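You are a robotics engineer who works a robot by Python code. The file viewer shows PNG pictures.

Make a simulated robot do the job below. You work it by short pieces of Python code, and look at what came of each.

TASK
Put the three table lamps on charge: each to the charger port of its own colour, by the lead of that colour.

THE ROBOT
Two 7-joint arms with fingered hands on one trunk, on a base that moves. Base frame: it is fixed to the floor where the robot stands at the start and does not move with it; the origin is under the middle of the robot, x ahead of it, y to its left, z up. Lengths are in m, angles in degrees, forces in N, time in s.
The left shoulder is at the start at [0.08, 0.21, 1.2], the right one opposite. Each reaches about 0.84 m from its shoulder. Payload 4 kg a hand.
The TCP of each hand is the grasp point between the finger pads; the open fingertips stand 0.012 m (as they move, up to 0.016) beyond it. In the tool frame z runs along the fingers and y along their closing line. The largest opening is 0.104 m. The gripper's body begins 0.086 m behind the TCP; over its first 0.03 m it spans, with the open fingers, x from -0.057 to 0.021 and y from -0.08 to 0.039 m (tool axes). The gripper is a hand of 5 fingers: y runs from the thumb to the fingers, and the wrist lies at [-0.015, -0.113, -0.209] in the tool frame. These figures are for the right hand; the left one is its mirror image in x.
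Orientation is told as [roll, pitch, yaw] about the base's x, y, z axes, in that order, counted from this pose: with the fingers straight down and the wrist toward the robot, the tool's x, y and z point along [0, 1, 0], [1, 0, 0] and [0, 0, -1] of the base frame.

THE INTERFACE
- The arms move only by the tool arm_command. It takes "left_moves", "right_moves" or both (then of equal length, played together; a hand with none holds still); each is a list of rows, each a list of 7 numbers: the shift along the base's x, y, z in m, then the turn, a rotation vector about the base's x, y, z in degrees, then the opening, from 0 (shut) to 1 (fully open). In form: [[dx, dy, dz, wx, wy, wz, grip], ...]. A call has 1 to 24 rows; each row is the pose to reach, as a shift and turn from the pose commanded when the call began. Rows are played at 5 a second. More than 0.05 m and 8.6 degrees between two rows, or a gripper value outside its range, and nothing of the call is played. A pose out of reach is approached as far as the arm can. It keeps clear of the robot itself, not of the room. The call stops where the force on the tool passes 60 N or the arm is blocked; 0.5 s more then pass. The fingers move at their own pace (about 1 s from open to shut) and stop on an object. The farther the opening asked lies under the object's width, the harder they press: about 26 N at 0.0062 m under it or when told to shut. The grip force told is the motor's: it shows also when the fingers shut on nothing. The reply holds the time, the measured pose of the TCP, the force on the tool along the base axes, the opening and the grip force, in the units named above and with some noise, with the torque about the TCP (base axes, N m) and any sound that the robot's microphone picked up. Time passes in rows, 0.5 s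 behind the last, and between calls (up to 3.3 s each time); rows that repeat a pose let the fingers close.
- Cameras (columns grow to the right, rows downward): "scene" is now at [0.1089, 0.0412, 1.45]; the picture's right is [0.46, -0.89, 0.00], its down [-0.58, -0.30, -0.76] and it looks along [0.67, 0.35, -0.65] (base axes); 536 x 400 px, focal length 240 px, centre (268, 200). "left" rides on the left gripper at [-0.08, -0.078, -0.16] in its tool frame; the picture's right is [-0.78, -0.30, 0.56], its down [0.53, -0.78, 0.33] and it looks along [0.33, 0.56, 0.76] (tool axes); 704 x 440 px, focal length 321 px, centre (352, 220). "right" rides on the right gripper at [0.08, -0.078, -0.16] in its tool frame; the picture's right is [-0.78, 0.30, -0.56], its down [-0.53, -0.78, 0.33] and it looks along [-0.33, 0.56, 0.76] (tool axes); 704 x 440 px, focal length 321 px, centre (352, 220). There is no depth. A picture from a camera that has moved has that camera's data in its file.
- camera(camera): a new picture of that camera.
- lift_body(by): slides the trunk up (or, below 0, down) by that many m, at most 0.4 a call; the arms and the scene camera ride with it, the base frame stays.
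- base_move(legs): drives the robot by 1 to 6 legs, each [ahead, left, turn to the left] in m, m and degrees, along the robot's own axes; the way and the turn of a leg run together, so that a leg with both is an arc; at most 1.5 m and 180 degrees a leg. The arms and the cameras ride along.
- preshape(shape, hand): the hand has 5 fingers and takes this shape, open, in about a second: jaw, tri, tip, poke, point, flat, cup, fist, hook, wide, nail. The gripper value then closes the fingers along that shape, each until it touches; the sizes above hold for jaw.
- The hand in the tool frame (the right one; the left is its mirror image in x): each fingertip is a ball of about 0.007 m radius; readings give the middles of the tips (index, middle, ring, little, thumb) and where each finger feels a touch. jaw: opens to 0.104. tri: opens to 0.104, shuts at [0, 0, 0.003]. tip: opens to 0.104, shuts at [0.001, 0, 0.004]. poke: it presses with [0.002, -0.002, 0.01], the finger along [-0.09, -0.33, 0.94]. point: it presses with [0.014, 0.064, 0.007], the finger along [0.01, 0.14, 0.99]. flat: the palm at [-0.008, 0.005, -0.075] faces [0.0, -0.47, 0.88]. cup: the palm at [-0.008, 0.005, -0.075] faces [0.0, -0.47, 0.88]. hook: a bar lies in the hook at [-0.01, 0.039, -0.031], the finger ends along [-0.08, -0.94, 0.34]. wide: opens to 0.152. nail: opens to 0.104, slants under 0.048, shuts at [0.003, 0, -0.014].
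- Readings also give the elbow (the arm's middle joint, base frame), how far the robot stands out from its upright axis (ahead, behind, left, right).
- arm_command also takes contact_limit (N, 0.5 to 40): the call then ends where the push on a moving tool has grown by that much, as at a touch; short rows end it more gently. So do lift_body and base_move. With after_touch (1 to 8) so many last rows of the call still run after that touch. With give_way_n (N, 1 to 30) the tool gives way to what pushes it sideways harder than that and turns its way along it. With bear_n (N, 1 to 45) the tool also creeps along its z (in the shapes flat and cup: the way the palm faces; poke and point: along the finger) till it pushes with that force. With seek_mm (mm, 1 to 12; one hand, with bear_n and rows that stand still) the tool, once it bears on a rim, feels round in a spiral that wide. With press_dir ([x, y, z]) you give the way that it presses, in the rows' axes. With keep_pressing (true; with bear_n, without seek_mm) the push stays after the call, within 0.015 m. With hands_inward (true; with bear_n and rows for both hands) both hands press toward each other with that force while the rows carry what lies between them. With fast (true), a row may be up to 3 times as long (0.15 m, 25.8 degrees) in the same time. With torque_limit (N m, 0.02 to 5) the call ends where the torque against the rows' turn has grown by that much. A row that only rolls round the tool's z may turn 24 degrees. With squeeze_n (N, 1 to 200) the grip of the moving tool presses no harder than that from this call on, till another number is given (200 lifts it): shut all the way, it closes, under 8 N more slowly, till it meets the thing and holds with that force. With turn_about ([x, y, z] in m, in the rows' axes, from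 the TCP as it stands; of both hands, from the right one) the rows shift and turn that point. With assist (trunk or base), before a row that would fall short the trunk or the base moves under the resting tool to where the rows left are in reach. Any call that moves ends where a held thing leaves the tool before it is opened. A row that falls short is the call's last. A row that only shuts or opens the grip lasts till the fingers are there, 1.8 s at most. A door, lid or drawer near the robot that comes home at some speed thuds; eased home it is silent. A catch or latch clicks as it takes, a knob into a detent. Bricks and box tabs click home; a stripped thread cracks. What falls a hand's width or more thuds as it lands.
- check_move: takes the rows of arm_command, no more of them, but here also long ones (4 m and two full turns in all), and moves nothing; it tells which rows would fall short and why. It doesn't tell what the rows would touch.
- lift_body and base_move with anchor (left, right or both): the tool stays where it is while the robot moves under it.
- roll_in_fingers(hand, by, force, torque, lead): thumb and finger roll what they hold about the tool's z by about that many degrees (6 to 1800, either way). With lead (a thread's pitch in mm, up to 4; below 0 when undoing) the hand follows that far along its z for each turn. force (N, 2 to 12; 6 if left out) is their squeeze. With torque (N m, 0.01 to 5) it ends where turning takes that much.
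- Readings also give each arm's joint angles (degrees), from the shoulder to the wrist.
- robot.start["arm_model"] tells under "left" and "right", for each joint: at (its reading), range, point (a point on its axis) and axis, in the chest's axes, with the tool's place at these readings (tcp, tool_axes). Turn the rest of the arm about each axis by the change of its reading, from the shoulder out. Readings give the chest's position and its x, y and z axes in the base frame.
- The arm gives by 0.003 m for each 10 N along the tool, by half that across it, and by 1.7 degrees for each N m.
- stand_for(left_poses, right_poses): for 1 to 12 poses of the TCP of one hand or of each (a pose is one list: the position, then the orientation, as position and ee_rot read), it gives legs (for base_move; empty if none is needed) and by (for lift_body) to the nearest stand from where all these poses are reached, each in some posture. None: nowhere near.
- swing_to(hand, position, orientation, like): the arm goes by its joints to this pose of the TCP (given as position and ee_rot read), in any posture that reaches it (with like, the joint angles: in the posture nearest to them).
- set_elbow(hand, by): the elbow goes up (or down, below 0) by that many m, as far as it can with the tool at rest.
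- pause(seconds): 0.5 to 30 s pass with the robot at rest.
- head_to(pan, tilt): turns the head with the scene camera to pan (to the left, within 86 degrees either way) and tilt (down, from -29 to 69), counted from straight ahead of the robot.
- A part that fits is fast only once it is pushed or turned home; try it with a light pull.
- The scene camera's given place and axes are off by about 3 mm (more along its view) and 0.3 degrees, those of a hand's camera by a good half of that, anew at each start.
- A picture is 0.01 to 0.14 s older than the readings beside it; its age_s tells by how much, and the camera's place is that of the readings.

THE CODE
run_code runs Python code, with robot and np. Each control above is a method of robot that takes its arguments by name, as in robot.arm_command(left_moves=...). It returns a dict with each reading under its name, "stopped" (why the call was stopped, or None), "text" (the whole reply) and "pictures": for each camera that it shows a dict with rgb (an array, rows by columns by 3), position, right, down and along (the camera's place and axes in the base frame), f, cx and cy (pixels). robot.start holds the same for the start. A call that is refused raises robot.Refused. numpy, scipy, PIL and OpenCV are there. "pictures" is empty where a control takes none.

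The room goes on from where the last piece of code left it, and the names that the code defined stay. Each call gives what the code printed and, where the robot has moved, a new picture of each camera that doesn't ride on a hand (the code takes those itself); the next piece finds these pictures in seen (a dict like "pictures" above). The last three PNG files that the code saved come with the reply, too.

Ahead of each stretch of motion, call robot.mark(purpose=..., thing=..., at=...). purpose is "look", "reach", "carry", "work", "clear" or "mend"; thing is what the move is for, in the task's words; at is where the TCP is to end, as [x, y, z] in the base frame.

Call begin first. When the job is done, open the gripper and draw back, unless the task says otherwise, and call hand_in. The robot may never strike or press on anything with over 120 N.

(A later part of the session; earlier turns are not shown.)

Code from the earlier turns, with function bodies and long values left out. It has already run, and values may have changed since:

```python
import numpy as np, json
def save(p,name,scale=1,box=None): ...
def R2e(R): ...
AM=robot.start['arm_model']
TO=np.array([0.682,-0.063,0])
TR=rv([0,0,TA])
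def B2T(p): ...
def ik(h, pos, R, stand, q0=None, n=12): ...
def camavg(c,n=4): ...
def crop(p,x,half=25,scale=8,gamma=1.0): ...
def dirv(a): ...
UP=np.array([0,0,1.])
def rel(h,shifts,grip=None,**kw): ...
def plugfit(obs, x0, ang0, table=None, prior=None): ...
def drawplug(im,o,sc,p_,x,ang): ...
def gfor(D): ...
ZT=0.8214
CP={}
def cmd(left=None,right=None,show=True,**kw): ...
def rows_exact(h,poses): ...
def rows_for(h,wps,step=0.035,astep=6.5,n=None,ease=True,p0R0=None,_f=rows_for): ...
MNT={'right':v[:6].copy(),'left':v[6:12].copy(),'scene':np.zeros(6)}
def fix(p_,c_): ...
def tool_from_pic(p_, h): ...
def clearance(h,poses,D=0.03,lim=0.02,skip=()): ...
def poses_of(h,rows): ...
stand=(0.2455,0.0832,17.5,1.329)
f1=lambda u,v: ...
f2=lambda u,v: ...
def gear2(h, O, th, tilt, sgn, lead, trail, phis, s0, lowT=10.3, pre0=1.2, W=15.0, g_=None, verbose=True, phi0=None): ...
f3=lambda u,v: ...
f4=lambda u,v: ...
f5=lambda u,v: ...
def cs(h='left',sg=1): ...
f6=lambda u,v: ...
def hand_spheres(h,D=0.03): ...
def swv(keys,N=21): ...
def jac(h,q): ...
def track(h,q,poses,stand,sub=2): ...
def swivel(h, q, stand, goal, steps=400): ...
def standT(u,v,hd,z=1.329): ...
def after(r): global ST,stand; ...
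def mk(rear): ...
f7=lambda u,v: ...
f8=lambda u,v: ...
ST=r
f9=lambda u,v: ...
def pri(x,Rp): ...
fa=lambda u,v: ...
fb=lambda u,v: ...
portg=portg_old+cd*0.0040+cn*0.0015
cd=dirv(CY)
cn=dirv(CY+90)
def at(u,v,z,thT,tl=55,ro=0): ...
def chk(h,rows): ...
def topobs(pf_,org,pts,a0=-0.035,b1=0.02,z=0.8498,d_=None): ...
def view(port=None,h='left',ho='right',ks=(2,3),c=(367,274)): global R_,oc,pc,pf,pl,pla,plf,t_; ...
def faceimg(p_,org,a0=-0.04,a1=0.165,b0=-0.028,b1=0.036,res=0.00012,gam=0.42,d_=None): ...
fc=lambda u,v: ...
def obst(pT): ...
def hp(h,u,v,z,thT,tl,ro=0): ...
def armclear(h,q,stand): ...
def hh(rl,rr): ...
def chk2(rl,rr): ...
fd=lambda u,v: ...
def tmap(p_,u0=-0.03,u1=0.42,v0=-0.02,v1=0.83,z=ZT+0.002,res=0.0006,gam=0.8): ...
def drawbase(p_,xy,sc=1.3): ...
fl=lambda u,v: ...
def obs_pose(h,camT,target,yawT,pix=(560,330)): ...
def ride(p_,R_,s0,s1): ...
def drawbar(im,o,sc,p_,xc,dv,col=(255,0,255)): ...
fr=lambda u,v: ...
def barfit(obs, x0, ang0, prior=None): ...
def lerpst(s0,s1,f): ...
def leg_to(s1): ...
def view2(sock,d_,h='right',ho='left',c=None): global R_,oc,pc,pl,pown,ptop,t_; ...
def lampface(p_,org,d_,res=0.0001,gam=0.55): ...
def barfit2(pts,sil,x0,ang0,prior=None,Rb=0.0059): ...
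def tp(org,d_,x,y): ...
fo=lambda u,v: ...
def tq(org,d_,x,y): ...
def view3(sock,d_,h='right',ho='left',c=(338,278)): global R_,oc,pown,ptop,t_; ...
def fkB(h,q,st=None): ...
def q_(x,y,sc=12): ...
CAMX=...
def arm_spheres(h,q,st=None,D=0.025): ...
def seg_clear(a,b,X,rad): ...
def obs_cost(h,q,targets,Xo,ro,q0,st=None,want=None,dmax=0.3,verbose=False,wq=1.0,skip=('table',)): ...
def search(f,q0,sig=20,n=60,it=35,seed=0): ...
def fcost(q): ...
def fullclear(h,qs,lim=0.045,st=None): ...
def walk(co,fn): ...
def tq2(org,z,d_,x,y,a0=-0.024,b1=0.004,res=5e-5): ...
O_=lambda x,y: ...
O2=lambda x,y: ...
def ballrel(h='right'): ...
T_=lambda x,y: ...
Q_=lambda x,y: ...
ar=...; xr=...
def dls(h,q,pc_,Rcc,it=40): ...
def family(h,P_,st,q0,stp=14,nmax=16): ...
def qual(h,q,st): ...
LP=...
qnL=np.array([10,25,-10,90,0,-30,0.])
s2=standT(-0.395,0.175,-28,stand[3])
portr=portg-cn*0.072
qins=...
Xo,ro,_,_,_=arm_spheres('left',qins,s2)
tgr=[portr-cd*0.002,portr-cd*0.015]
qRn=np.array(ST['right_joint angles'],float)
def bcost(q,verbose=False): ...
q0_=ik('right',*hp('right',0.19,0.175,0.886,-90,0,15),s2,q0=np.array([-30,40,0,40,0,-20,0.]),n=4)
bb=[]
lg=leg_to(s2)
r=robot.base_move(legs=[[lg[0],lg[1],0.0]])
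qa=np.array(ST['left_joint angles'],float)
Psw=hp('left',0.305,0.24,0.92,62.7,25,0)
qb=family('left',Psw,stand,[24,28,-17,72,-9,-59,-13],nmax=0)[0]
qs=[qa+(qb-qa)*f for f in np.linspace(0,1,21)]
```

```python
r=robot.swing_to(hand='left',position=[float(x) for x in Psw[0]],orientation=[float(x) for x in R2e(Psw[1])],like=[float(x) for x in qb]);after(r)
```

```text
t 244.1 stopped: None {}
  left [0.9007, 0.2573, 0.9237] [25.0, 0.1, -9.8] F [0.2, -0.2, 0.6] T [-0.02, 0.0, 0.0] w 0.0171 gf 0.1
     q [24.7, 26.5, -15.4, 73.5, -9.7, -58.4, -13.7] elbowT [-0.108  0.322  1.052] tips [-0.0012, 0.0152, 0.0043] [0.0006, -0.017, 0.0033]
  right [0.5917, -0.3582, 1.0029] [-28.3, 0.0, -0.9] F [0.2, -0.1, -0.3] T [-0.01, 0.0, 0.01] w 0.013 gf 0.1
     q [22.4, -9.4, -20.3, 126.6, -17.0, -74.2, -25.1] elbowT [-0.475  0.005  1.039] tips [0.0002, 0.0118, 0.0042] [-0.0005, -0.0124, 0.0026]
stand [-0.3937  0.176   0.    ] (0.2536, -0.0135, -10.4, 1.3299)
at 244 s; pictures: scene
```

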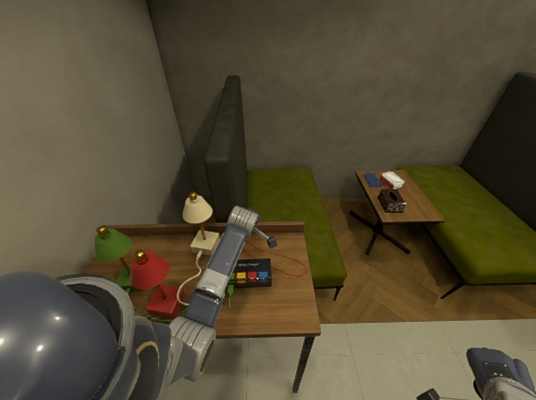

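```python
pl=camavg('left',8);plf=fix(pl,'left');save(pl,'a.png',2)
im,oc=crop(plf,xr,30,18,0.6);print(oc);drawplug(im,np.array(oc),18,plf,xr,ar).save('b.png')
ps=camavg('scene',8);tmap(fix(ps,'scene') if 'scene' in MNT else ps).save('c.png')
```

```text
(401, 269)
at 244 s; pictures: a.png, b.png, c.png
```

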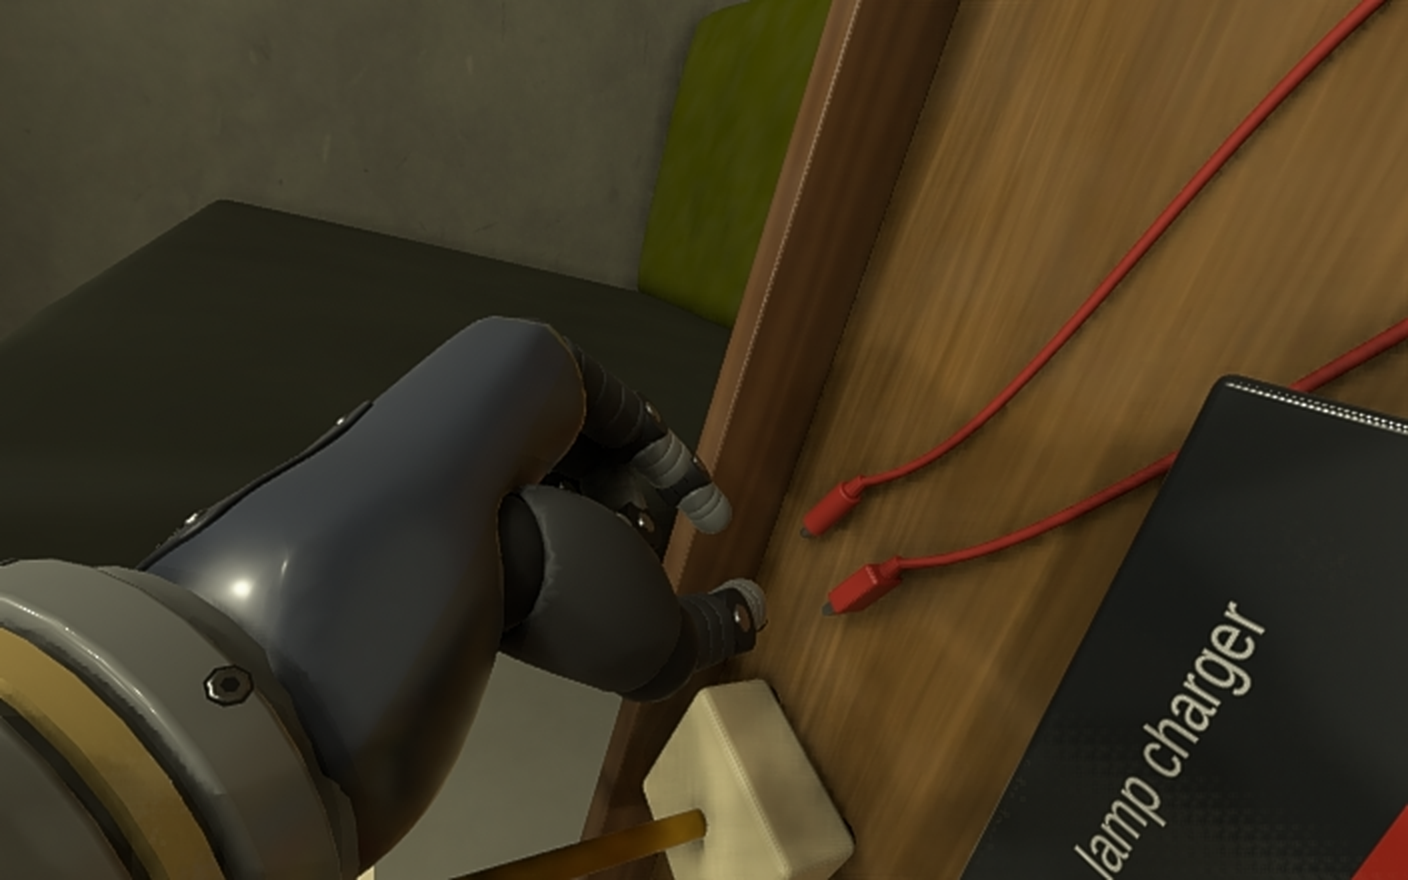

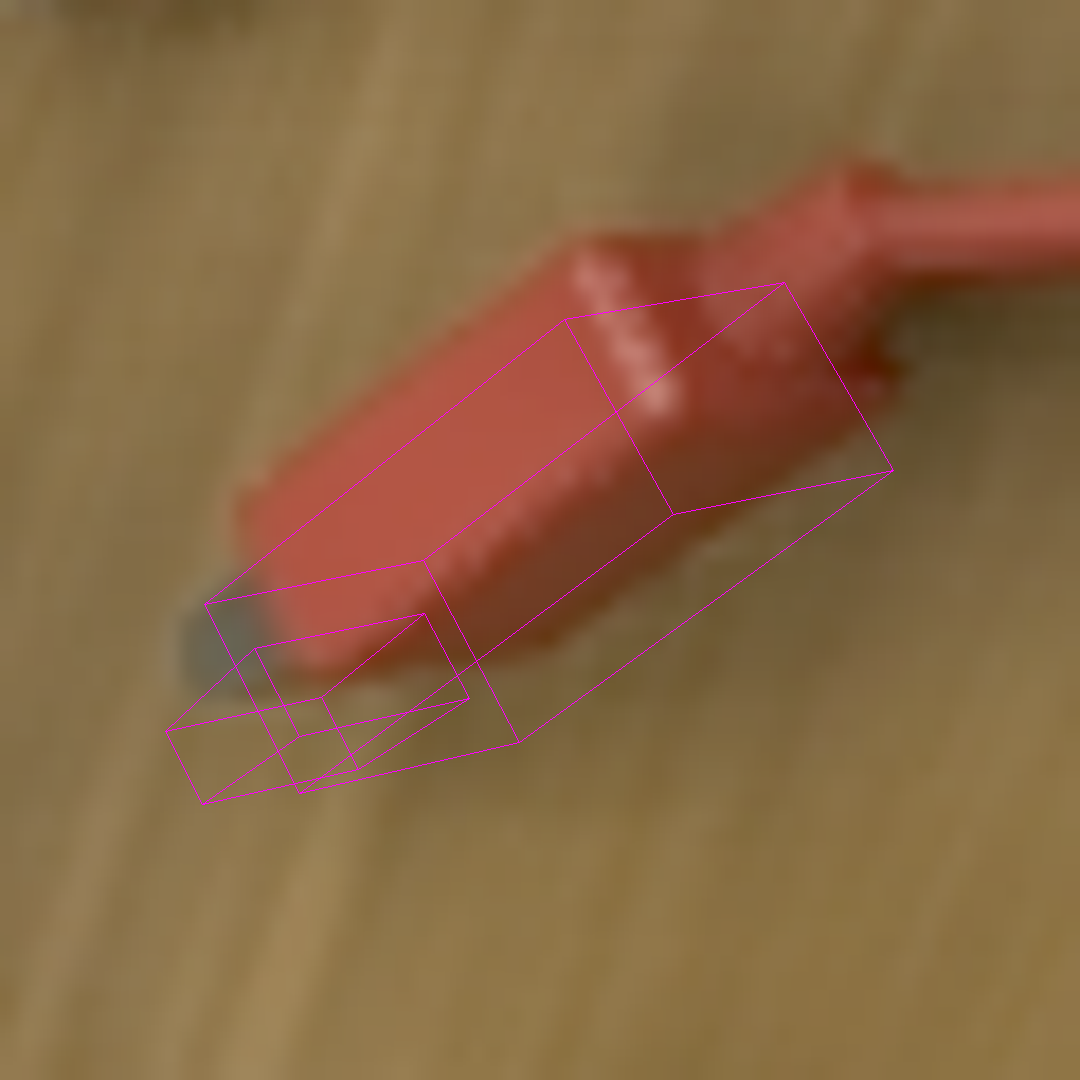

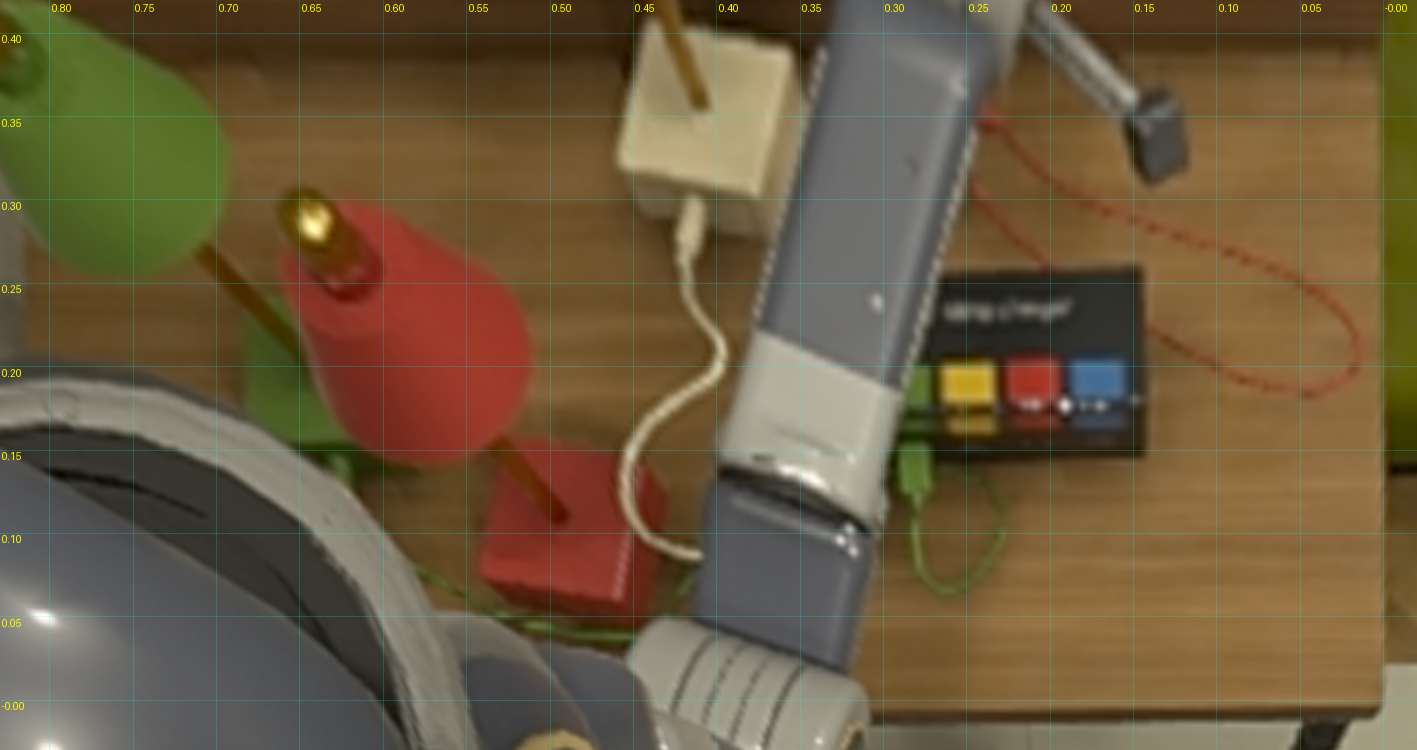

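```python
Q_=lambda x,y:(oc[0]+x/18,oc[1]+y/18)
obs=[(plf,'rbr',Q_(577,230)),(plf,'rtr',Q_(683,422)),(plf,'fbr',Q_(225,503)),(plf,'ftr',Q_(318,685)),(plf,'rtl',Q_(915,378)),(plf,'ftl',Q_(548,650))]
for dz in (0,-0.0012):
    xr,ar,res=plugfit(obs,xr,ar,table=ZT+dz);print(B2T(xr).round(4),ar,res)
im,oc=crop(plf,xr,30,18,0.6);drawplug(im,np.array(oc),18,plf,xr,ar).save('b.png')
t_,R_=tool_from_pic(pl,'left');print(t_,CP['left'][0])
```

```text
[0.3192 0.2655 0.8297] [ 78.94404829  -1.02916693 -93.56431262] [ 0.2 -0.4  0.2 -0.1 -0.1  0.  -0.2  0.5  0.1  0.1 -0.3 -0.1 -0.  -0.5]
[0.32   0.2662 0.8284] [ 79.03396597  -0.92552577 -93.48737529] [ 0.2 -0.4  0.1 -0.1 -0.   0.  -0.1  0.4 -0.   0.2 -0.3 -0.2 -0.  -0.5]
[0.90129722 0.25624182 0.92240918] [0.9007 0.2573 0.9237]
at 244 s; pictures: b.png
```

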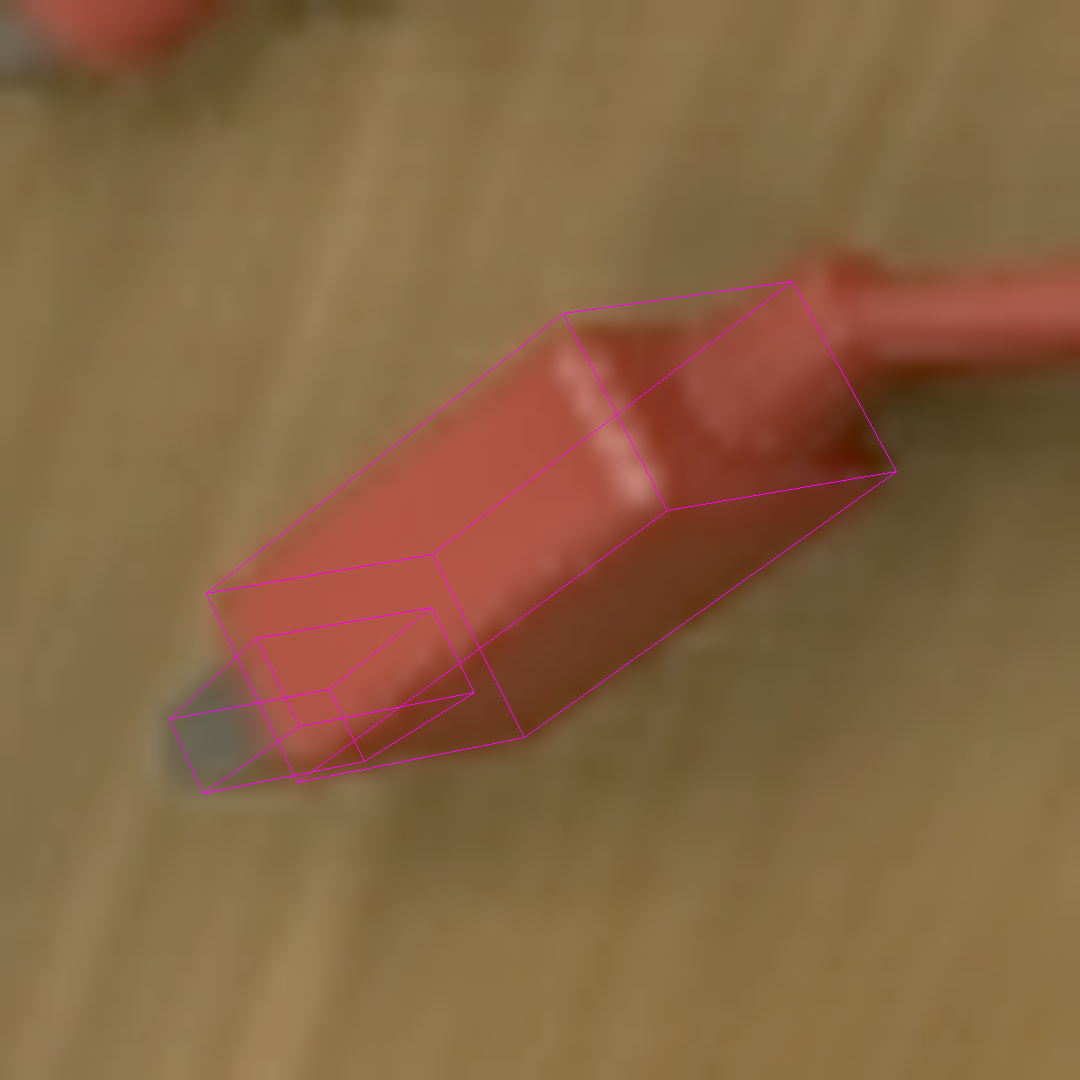

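```python
CP['left']=(t_.copy(),CP['left'][1])
thP=ar[0]-17.5;gp=B2T(xr-dirv(ar[0])*0.002);g33=gfor(0.033)
Wa=hp('left',gp[0]-0.002,gp[1]-0.004,ZT+0.04,thP,25,0)+(g33,)
Wb=hp('left',gp[0],gp[1],ZT+0.0105,thP,25,0)+(g33,)
rows=rows_for('left',[Wa,Wb],n=7)
print(clearance('left',poses_of('left',rows),0.033,0.03),chk('left',rows))
robot.mark(purpose='reach',thing='red lead, flat plug',at=list(map(float,Wb[0])))
r=cmd(left=rows)
```

```text
{'charger': (0.024, 'thenar', 6), 'table': (0.015, 'iDIP', 6)} every row is in reach
t 246.7 stopped: None {}
  left [0.9064, 0.2844, 0.8364] [25.1, -0.2, -10.7] F [0.5, 0.3, 0.1] T [0.02, -0.02, 0.0] w 0.0171 gf 0.1
     q [26.8, 26.2, -14.6, 57.0, -9.5, -40.7, -14.8] elbowT [-0.113  0.323  1.053] tips [-0.0012, 0.0152, 0.0043] [0.0006, -0.017, 0.0033]
   >> left joints allow a turn about the tool's z of: [70.0, -80.0]
at 247 s; pictures: scene
```

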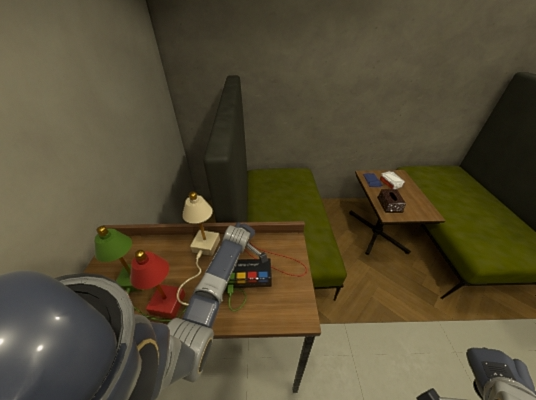

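```python
pl=camavg('left',6);plf=fix(pl,'left');t_,R_=tool_from_pic(pl,'left')
im,oc=crop(plf,(367,274),30,18,0.6);print(oc);drawplug(im,np.array(oc),18,plf,xr,ar).save('b.png')
for k in (0,4):
    X=t_+R_@np.array(ST['left_fingertips'][k])-xr;print((X@dirv(ar[0])*1e3).round(1),(X@dirv(ar[0]+90)*1e3).round(1),(X[2]*1e3).round(1))
```

```text
(337, 244)
-3.1 -15.6 3.1
-2.0 16.6 4.6
at 247 s; pictures: b.png
```

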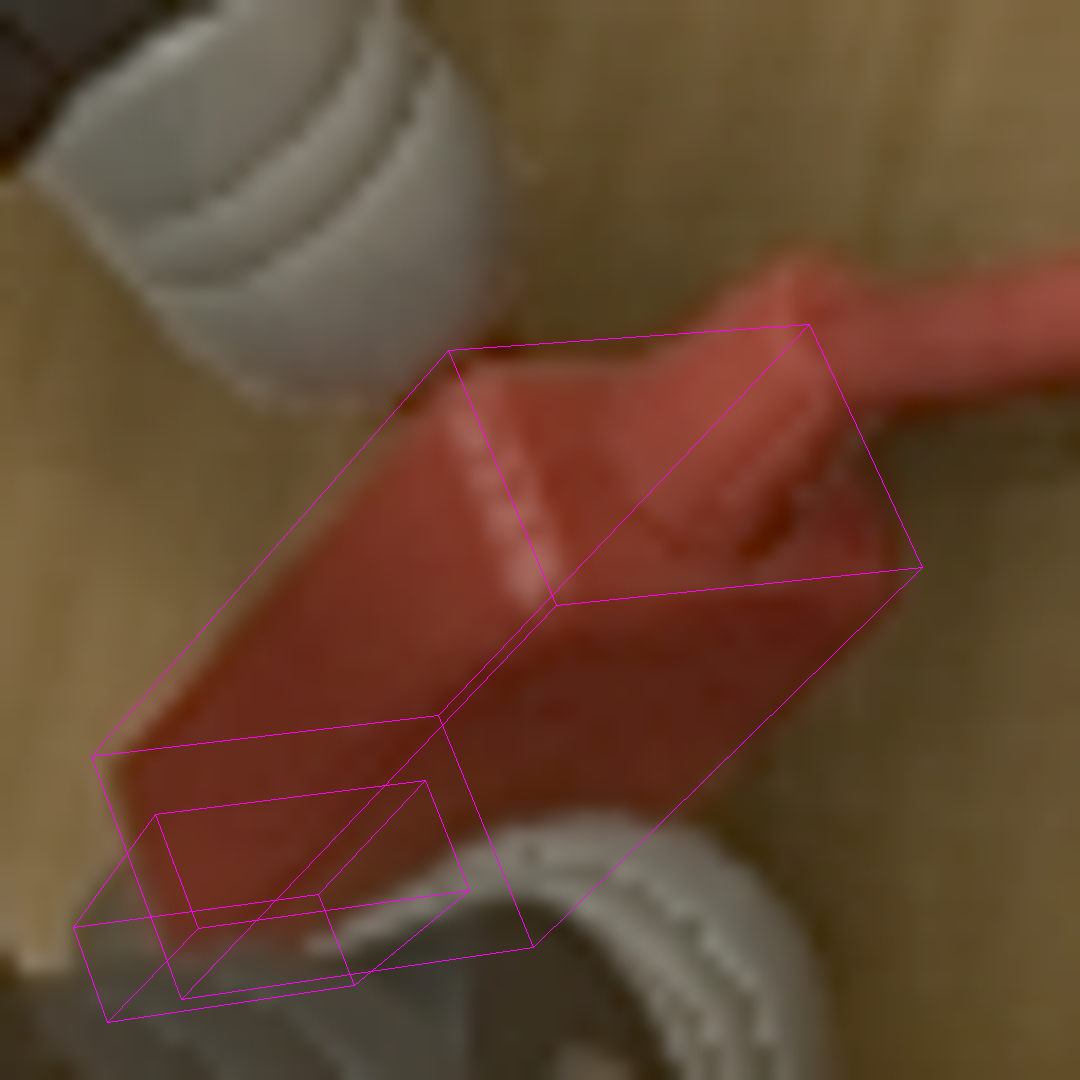

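```python
r=rel('left',[-UP*0.0018]*4,grip=0.0,squeeze_n=5)
```

```text
t 248.0 stopped: None {}
  left [0.9061, 0.2831, 0.834] [25.1, -0.2, -10.7] F [0.7, 0.2, 0.2] T [0.0, 0.02, -0.03] w 0.0041 gf 4.4
     q [26.7, 26.2, -14.6, 56.6, -9.6, -40.3, -14.6] elbowT [-0.11   0.325  1.053] tips [-0.0009, 0.0085, 0.0053] [0.0, -0.0107, 0.0037]
   >> left_mean force: [0.19, -0.05, 0.01]
   >> left_touch: [[-0.0008, 0.0043, 0.0042], -, -, -, [0.0002, -0.0061, 0.0025]]
   >> right_mean force: [-0.09, 0.17, -0.07]
   >> left joints allow a turn about the tool's z of: [70.0, -80.0]
at 248 s; pictures: scene
```

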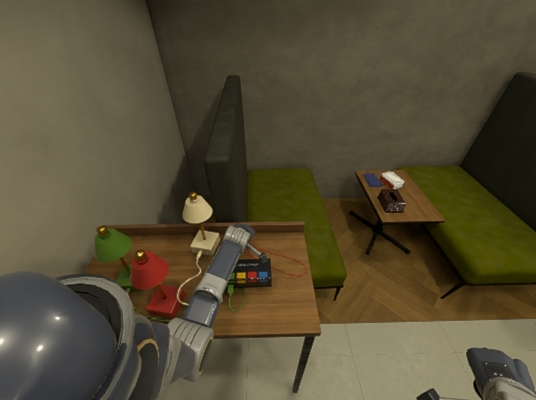

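```python
for sp in ((0.07,0.16,70),(0.065,0.165,72),(0.075,0.15,68)):
    Pl=hp('left',sp[0],sp[1],ZT+0.016,sp[2],25,52);Pf=hp('left',sp[0],sp[1],ZT+0.011,sp[2],55,-20)
    print(sp,clearance('left',[Pl],0.02,0.04),clearance('left',[Pf],0.03,0.04))
sp=(0.07,0.16,70)
K1=hp('left',0.316,0.262,0.87,62,25,3)+(0,)
K2=hp('left',0.25,0.25,0.935,68,25,20)+(0,)
K3=hp('left',0.12,0.215,0.93,74,25,42)+(0,)
K4=hp('left',0.07,0.168,0.875,71,25,52)+(0,)
K5=hp('left',sp[0],sp[1],ZT+0.024,sp[2],25,52)+(0,)
rowsK=rows_for('left',[K1,K2,K3,K4,K5],step=0.032,astep=6)
print(len(rowsK),chk('left',rowsK),clearance('left',poses_of('left',rowsK),0.02,0.04))
tr=track('left',ST['left_joint angles'],poses_of('left',rowsK),stand)
print(tr[-1],fullclear('left',[o_[0] for o_ in tr],0.05))
nxt=[hp('left',sp[0],sp[1],ZT+0.03,sp[2],25+30*f,52-70*f) for f in np.linspace(0,1,8)]+[hp('left',sp[0]+0.05*f,sp[1]+0.05*f,0.845,sp[2]-68*f,55,-10+10*f) for f in np.linspace(0,1,8)]
tr2=track('left',tr[-1][0],nxt,stand);print(tr2[7],tr2[-1])
```

```text
(0.07, 0.16, 70) {'charger': (-0.008, 'lPIP', 0), 'table': (0.001, 'iDIP', 0)} {'table': (0.002, 'tIP', 0)}
(0.065, 0.165, 72) {'charger': (-0.004, 'lPIP', 0), 'table': (0.001, 'iDIP', 0)} {'table': (0.002, 'tIP', 0)}
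(0.075, 0.15, 68) {'charger': (0.0, 'lPIP', 0), 'table': (0.001, 'iDIP', 0)} {'table': (0.002, 'tIP', 0)}
15 every row is in reach {'charger': (-0.008, 'lPIP', 14), 'table': (0.009, 'iDIP', 14)}
(array([  -0.,   33.,  -17.,   53.,   -5., -103.,    3.]), array([-0.096,  0.262,  1.068]), 0.0003) {'charger': (-0.008, 13, 14), 'table': (0.012, 0, 14), 'rail': (0.039, 2, 0)}
(array([ -7.,   4., -38.,  66., -72., -89.,  57.]), array([-0.214,  0.33 ,  1.03 ]), 0.0) (array([-60., -36.,  39.,  90., -32.,  -2.,  -9.]), array([-0.248,  0.511,  1.096]), 0.0001)
at 248 s; pictures: scene
```

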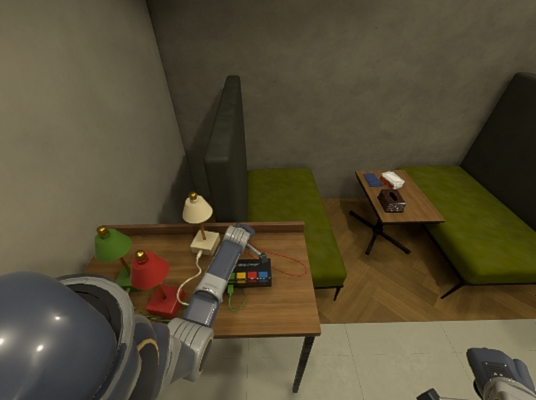

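```python
sp=(0.075,0.183,74)
K1=hp('left',0.316,0.262,0.87,62,25,0)+(0,)
K2=hp('left',0.25,0.255,0.93,68,25,0)+(0,)
K3=hp('left',0.12,0.225,0.925,76,25,0)+(0,)
K4=hp('left',0.076,0.19,0.87,75,25,0)+(0,)
K5=hp('left',sp[0],sp[1],ZT+0.015,sp[2],25,0)+(0,)
rowsK=rows_for('left',[K1,K2,K3,K4,K5],step=0.032,astep=6)
print(len(rowsK),chk('left',rowsK),clearance('left',poses_of('left',rowsK),0.02,0.04))
tr=track('left',ST['left_joint angles'],poses_of('left',rowsK),stand)
print(tr[-1],fullclear('left',[o_[0] for o_ in tr],0.05))
nxt=[hp('left',sp[0]-0.008*f,sp[1],ZT+0.0155,sp[2],25+30*f,-22*f) for f in np.linspace(0,1,6)]+[hp('left',sp[0]+0.012,sp[1],ZT+0.008,sp[2],55,0)]
print(clearance('left',nxt,0.0285,0.04))
nxt+=[hp('left',sp[0]+0.05*f,sp[1]+0.03*f,0.845,sp[2]-72*f,55,0) for f in np.linspace(0,1,8)]
tr2=track('left',tr[-1][0],nxt,stand);print(tr2[5],tr2[6],tr2[-1])
```

```text
15 every row is in reach {'charger': (0.029, 'thenar', 0), 'table': (0.019, 'iDIP', 14)}
(array([ 11.,  -6., -27.,  92., -42., -65.,  29.]), array([-0.274,  0.348,  1.034]), 0.0003) {'charger': (0.027, 8, 0), 'table': (0.009, 5, 14), 'rail': (0.042, 2, 0)}
{'charger': (0.024, 'iPIP', 6), 'table': (0.006, 'tIP', 5)}
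(array([ -3.,   4., -43.,  61., -73., -92.,  66.]), array([-0.214,  0.332,  1.03 ]), 0.0) (array([  0.,   9., -39.,  66., -56., -87.,  41.]), array([-0.192,  0.32 ,  1.032]), 0.0) (array([-61., -36.,  41.,  90., -17.,  -1., -24.]), array([-0.246,  0.511,  1.096]), 0.0)
at 248 s; pictures: scene
```

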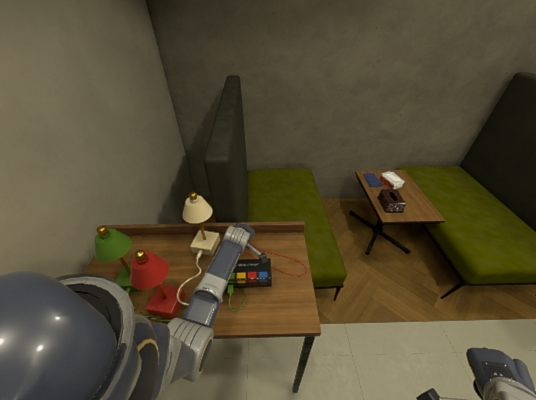

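```python
robot.mark(purpose='carry',thing='red lead, flat plug (to the free table in front of the charger)',at=list(map(float,K5[0])))
r=cmd(left=rowsK,squeeze_n=6)
```

```text
t 251.4 stopped: None {}
  left [0.6979, 0.1342, 0.8406] [25.2, 0.1, 1.6] F [0.1, -0.2, -0.1] T [-0.01, 0.03, 0.02] w 0.0045 gf 6.0
     q [10.1, -7.0, -25.3, 93.0, -42.7, -65.4, 29.3] elbowT [-0.273  0.35   1.037] tips [-0.0012, 0.0083, 0.0033] [0.0, -0.0107, 0.0037]
   >> left_touch: [[-0.001, 0.0043, 0.0038], -, -, -, [0.0, -0.0059, 0.003]]
   >> left joints allow a turn about the tool's z of: [230.0, -140.0]
at 251 s; pictures: scene
```

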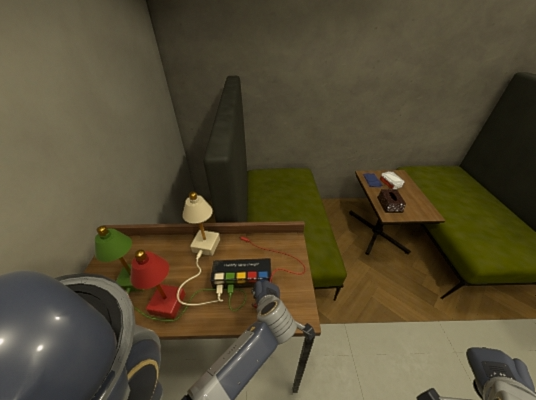

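```python
pl=camavg('left',6);plf=fix(pl,'left');t_,R_=tool_from_pic(pl,'left');save(pl,'a.png',2)
im,oc=crop(plf,(367,274),30,18,0.6);print(oc);im.save('b.png')
ps=camavg('scene',8);save(ps,'c.png',6,(170,215,340,365))
```

```text
(337, 244)
at 251 s; pictures: a.png, b.png, c.png
```

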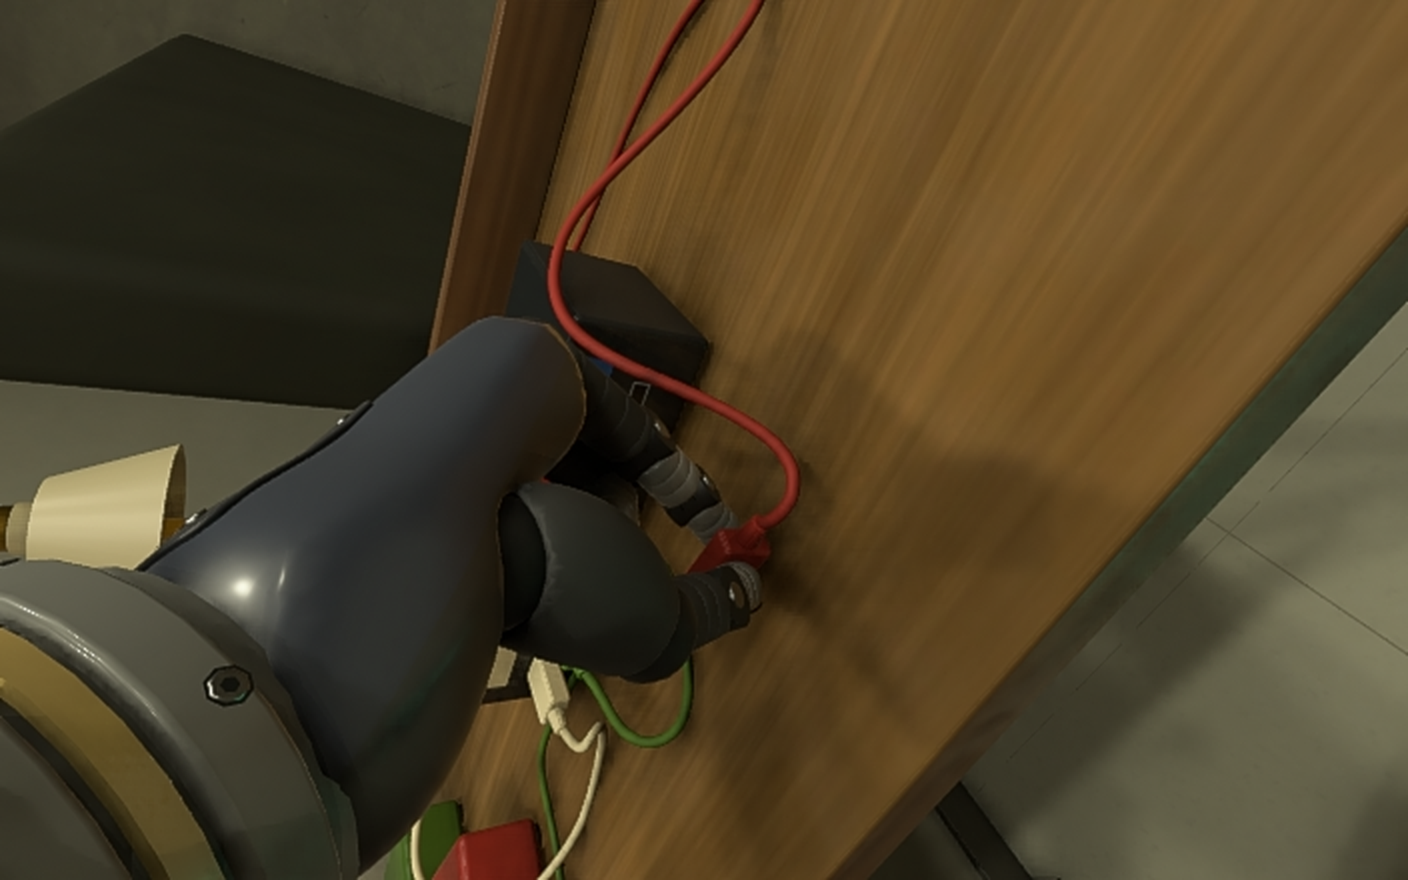

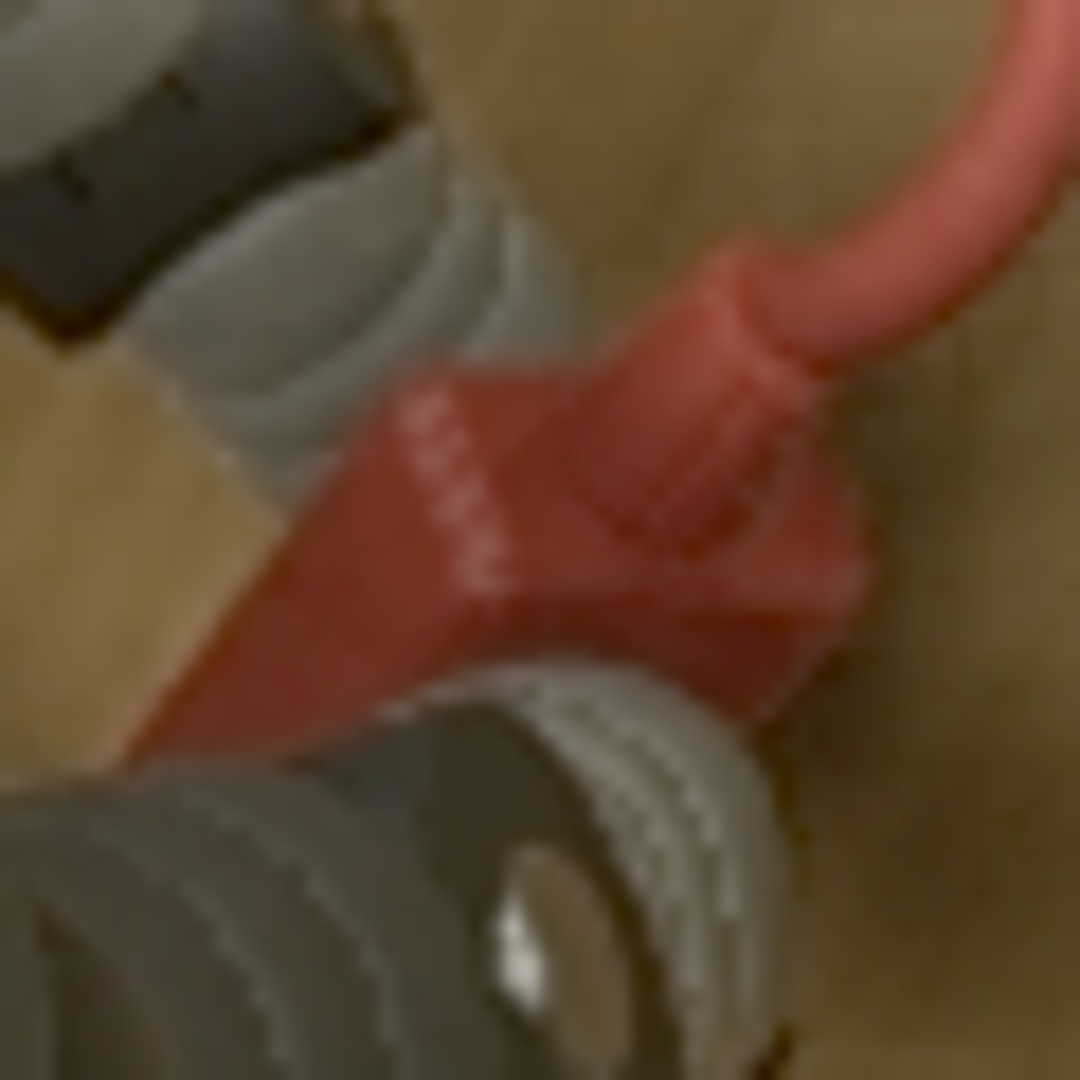

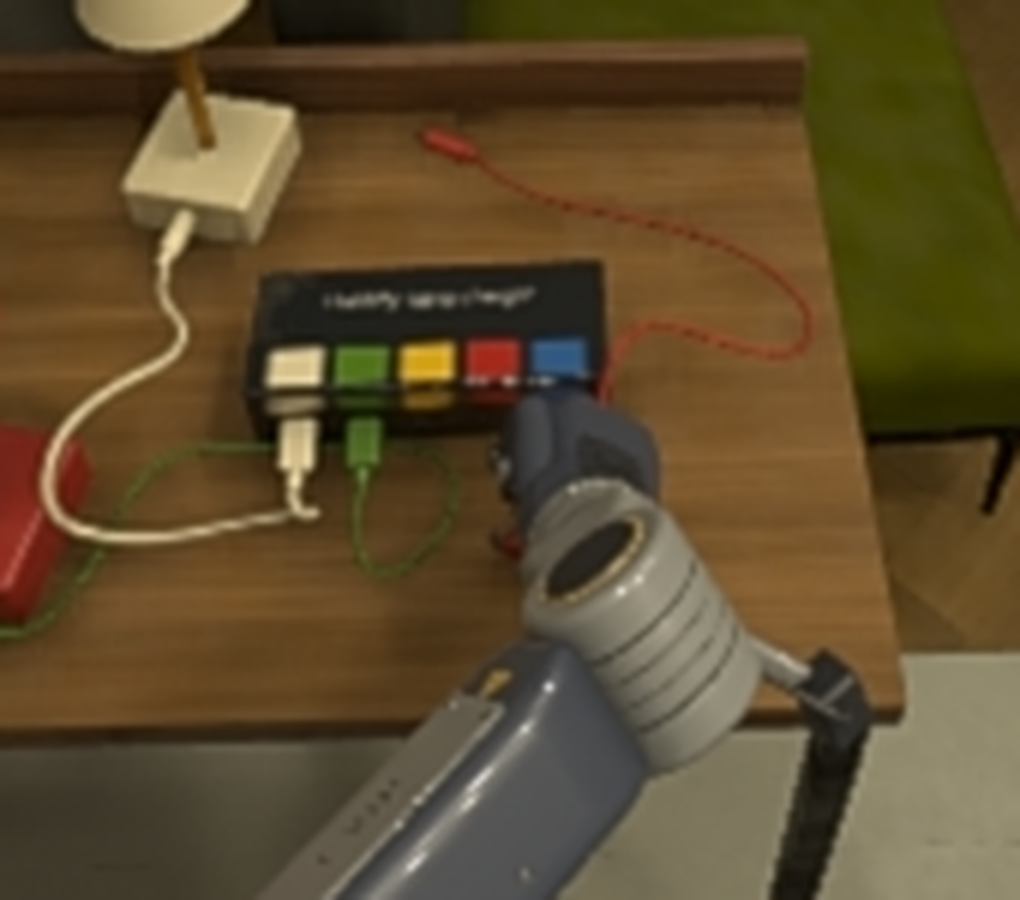

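```python
sp=(0.088,0.17,6)
M1=hp('left',0.068,0.182,ZT+0.022,45,25,0)+(0,)
M2=hp('left',sp[0]-0.004,sp[1]+0.002,ZT+0.018,10,25,0)+(0,)
M3=hp('left',sp[0],sp[1],ZT+0.013,sp[2],25,0)+(0,)
rowsM=rows_for('left',[M1,M2,M3],astep=7)
print(len(rowsM),chk('left',rowsM),clearance('left',poses_of('left',rowsM),0.02,0.04))
tr=track('left',ST['left_joint angles'],poses_of('left',rowsM),stand);print(tr[-1])
nxt=[hp('left',sp[0],sp[1]+0.01*f,ZT+0.0155,sp[2],25+30*f,-22*f) for f in np.linspace(0,1,6)]+[hp('left',sp[0],sp[1]-0.012,ZT+0.008,sp[2],55,0),LP['insF']]
print(clearance('left',nxt[:-1],0.0285,0.04));tr2=track('left',tr[-1][0],nxt,stand);print(tr2[5],tr2[6],tr2[-1])
print(chk('left',rows_exact('left',[M1,M3]+[x+(0,) for x in nxt])))
```

```text
13 every row is in reach {'charger': (0.035, 'mPIP', 0), 'table': (0.017, 'iDIP', 12)}
(array([ -4., -10.,  16.,  94.,  36., -54., -89.]), array([-0.289,  0.356,  1.038]), 0.0)
{'table': (0.006, 'tIP', 5)}
(array([  15.,  -22.,    5.,   80.,  117.,  -38., -172.]), array([-0.356,  0.354,  1.06 ]), 0.0245) (array([   1.,  -22.,    2.,   89.,   80.,  -11., -148.]), array([-0.346,  0.384,  1.06 ]), 0.0161) (array([   2.,  -18.,   16.,   90.,   71.,  -31., -146.]), array([-0.332,  0.369,  1.052]), 0.0)
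every row is in reach
at 251 s; pictures: scene
```

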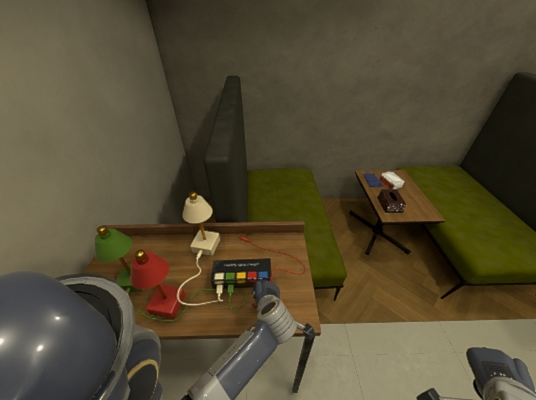

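```python
def fams(h,P_,st=None,seeds=None):
    st=st or stand;out=[]
    for q0_ in seeds or ([-4,-10,16,94,36,-54,-89],[-61,-36,41,90,-17,-20,-24],[-40,20,60,90,40,-40,-100]):
        for q in family(h,P_,st,q0_,stp=14,nmax=16):
            if all(np.abs(q-x).max()>7 for x in out): out.append(q)
    return out
for nm,P_ in (('M3',M3[:2]),('gear0',nxt[5]),('gear1',nxt[6]),('ins',LP['insF'])):
    fam=fams('left',P_);fam.sort(key=lambda q:B2T(fkB('left',q)[2][3])[0]);print(nm)
    for q in fam[::3]: print('  ',q.round(0),B2T(fkB('left',q)[2][3]).round(2),np.round(qual('left',q,stand),2))
```

```text
M3
   [  71.  -14.  -44.   94.   30.  -62. -104.] [-0.3   0.28  1.04] [36.    0.12  0.13]
   [ 49. -11. -28.  94.  32. -59. -98.] [-0.3   0.31  1.04] [52.56  0.12  0.16]
   [  92.  -22.  -55.   94.   25.  -66. -114.] [-0.3   0.22  1.06] [15.05  0.12  0.09]
   [ -4. -10.  16.  94.  36. -54. -89.] [-0.29  0.36  1.04] [52.55  0.12  0.21]
   [-25. -11.  33.  94.  37. -51. -85.] [-0.28  0.38  1.04] [52.57  0.12  0.23]
   [-57. -20.  53.  94.  39. -44. -72.] [-0.25  0.44  1.05] [46.21  0.12  0.29]
   [-81. -36.  56.  94.  38. -32. -47.] [-0.18  0.51  1.1 ] [25.74  0.1   0.39]
   [-96. -50.  51.  94.  24. -23. -15.] [-0.11  0.53  1.15] [11.18  0.08  0.45]
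   [-106.  -59.   46.   94.    4.  -19.   19.] [-0.06  0.53  1.19] [1.28 0.07 0.47]
gear0
   [ 30. -22.  -2.  80. -72.  43.   5.] [-0.36  0.32  1.06] [43.96  0.08  0.14]
   [  9. -22.   8.  80. -59.  36.  -1.] [-0.35  0.36  1.06] [43.6   0.08  0.19]
   [ 62. -24. -17.  80. -90.  56.   7.] [-0.35  0.25  1.06] [41.71  0.08  0.09]
   [-18. -25.  19.  80. -34.  28. -15.] [-0.33  0.42  1.07] [41.03  0.08  0.25]
   [-31. -27.  24.  80. -15.  25. -28.] [-0.31  0.45  1.07] [38.67  0.08  0.28]
   [-43. -30.  26.  80.   6.  25. -42.] [-0.29  0.48  1.08] [36.05  0.08  0.31]
   [-54. -33.  28.  80.  27.  27. -57.] [-0.26  0.5   1.09] [33.04  0.08  0.35]
   [-73. -39.  29.  80.  57.  35. -75.] [-0.2   0.52  1.11] [27.    0.08  0.4 ]
   [-96. -47.  24.  80.  85.  52. -83.] [-0.1   0.52  1.14] [10.87  0.08  0.44]
gear1
   [  55.  -27.  -27.   89.   65.  -31. -160.] [-0.37  0.26  1.07] [11.51  0.11  0.09]
   [  66.  -30.  -30.   89.   63.  -36. -165.] [-0.36  0.23  1.08] [6.68 0.11 0.06]
   [  12.  -22.   -6.   89.   64.  -14. -139.] [-0.35  0.36  1.06] [32.78  0.11  0.18]
   [ -10.  -22.    6.   89.   46.   -7. -113.] [-0.33  0.4   1.06] [44.16  0.11  0.23]
   [-19. -22.  11.  89.  20.  -5. -83.] [-0.32  0.42  1.06] [43.62  0.11  0.25]
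   [-26. -23.  14.  89.  -8.  -5. -52.] [-0.31  0.43  1.06] [43.06  0.11  0.26]
   [-33. -24.  18.  89. -36.  -6. -22.] [-0.3   0.44  1.06] [42.24  0.11  0.28]
   [-47. -26.  24.  89. -59. -10.   8.] [-0.27  0.46  1.07] [40.    0.11  0.31]
   [-74. -33.  32.  89. -66. -24.  32.] [-0.2   0.5   1.09] [32.63  0.11  0.38]
   [-105.  -47.   32.   89.  -58.  -46.   51.] [-0.08  0.5   1.14] [1.7  0.09 0.43]
ins
   [  32.  -17.   -3.   90.   67.  -39. -151.] [-0.34  0.32  1.05] [20.64  0.1   0.15]
   [   9.  -18.   11.   90.   70.  -33. -147.] [-0.33  0.36  1.05] [24.85  0.1   0.19]
   [  65.  -20.  -24.   90.   61.  -49. -158.] [-0.33  0.26  1.05] [13.66  0.1   0.1 ]
   [ -24.  -22.   31.   90.   76.  -21. -139.] [-0.32  0.42  1.06] [32.82  0.1   0.25]
   [  98.  -29.  -38.   90.   51.  -62. -169.] [-0.29  0.18  1.07] [3.02 0.1  0.05]
   [ -56.  -33.   40.   90.   67.   -4. -112.] [-0.26  0.5   1.09] [32.84  0.1   0.35]
   [-59. -35.  41.  90.  39.  -2. -81.] [-0.25  0.51  1.09] [31.26  0.1   0.36]
   [-60. -35.  41.  90.   9.  -1. -51.] [-0.25  0.51  1.09] [30.73  0.1   0.36]
   [-61. -36.  41.  90. -20.  -1. -21.] [-0.24  0.51  1.1 ] [30.29  0.1   0.37]
   [-62. -36.  41.  90. -48.  -2.   7.] [-0.24  0.51  1.1 ] [29.62  0.1   0.37]
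   [-68. -39.  41.  90. -74.  -6.  38.] [-0.22  0.53  1.11] [26.77  0.1   0.39]
   [-89. -52.  36.  90. -74. -25.  59.] [-0.13  0.55  1.16] [14.35  0.08  0.45]
at 251 s; pictures: none, as the robot has not moved
```

```python
for hd_ in (20,28,36):
    sp=(0.082,0.172,hd_)
    M1=hp('left',0.068,0.182,ZT+0.022,55,25,0)+(0,);M3=hp('left',sp[0],sp[1],ZT+0.013,sp[2],25,0)+(0,)
    rowsM=rows_for('left',[M1,M3],astep=7);q=track('left',ST['left_joint angles'],poses_of('left',rowsM),stand)[-1][0]
    seq=[hp('left',sp[0],sp[1],ZT+0.0155,sp[2],25+28*f,-22*f) for f in np.linspace(0,1,8)]+[hp('left',sp[0],sp[1]-0.012*f,ZT+0.0155-0.007*f,sp[2],53,-22*(1-f)) for f in np.linspace(0,1,6)]+[hp('left',sp[0]+0.04*f,sp[1]+0.04*f,0.845,sp[2]+(2-sp[2])*f,53,0) for f in np.linspace(0,1,8)]
    tr2=track('left',q,seq,stand);print(hd_,q)
    for i in (4,7,10,13,17,21): print('    ',tr2[i])
```

```text
20 [ -2. -14.   8.  98.  20. -44. -65.]
     (array([-11., -24.,   9.,  93.,  33.,  -8., -77.]), array([-0.339,  0.411,  1.065]), 0.0)
     (array([-23., -26.,   9.,  83.,  34.,  22., -75.]), array([-0.323,  0.437,  1.068]), 0.0)
     (array([ -5., -24.,  -1.,  87.,  38.,  10., -91.]), array([-0.346,  0.401,  1.065]), 0.0)
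     (array([  43.,  -27.,  -30.,   90.,   27.,   -7., -109.]), array([-0.378,  0.294,  1.072]), 0.0)
     (array([  15.,  -23.,   -5.,   94.,   45.,  -16., -118.]), array([-0.359,  0.356,  1.061]), 0.0)
     (array([   1.,  -18.,   16.,   91.,   67.,  -32., -140.]), array([-0.331,  0.37 ,  1.052]), 0.0)
28 [  1. -14.   1.  98.   8. -41. -49.]
     (array([ 10., -24.,  -8.,  93.,  -6.,  -7., -43.]), array([-0.36 ,  0.369,  1.064]), 0.0)
     (array([ 29., -27., -19.,  82., -10.,  20., -50.]), array([-0.38 ,  0.328,  1.071]), 0.0)
     (array([ 38., -28., -26.,  86., -11.,  10., -58.]), array([-0.384,  0.306,  1.074]), 0.0)
     (array([ 57., -32., -39.,  88., -19.,  -3., -69.]), array([-0.384,  0.25 ,  1.084]), 0.0002)
     (array([  6., -22.,  -3.,  94.,   4., -10., -72.]), array([-0.351,  0.375,  1.061]), 0.0002)
     (array([-59., -35.,  41.,  91.,  38.,  -4., -79.]), array([-0.251,  0.507,  1.093]), 0.0)
36 [  5. -14.  -5.  98.  -5. -41. -32.]
     (array([ 30., -26., -24.,  92., -48.,  -8.,  -7.]), array([-0.374,  0.326,  1.068]), 0.0001)
     (array([ 71., -39., -32.,  80., -53.,  30., -29.]), array([-0.38 ,  0.194,  1.106]), 0.0)
     (array([ 73., -40., -36.,  84., -57.,  20., -32.]), array([-0.381,  0.185,  1.112]), 0.0)
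     (array([ 79., -43., -43.,  86., -63.,   5., -38.]), array([-0.375,  0.166,  1.121]), 0.0)
     (array([ 10., -22.,  -9.,  94., -26., -11., -41.]), array([-0.352,  0.367,  1.06 ]), 0.0)
     (array([-62., -36.,  41.,  91.,  11.,  -3., -51.]), array([-0.243,  0.514,  1.098]), 0.0)
at 251 s; pictures: none, as the robot has not moved
```

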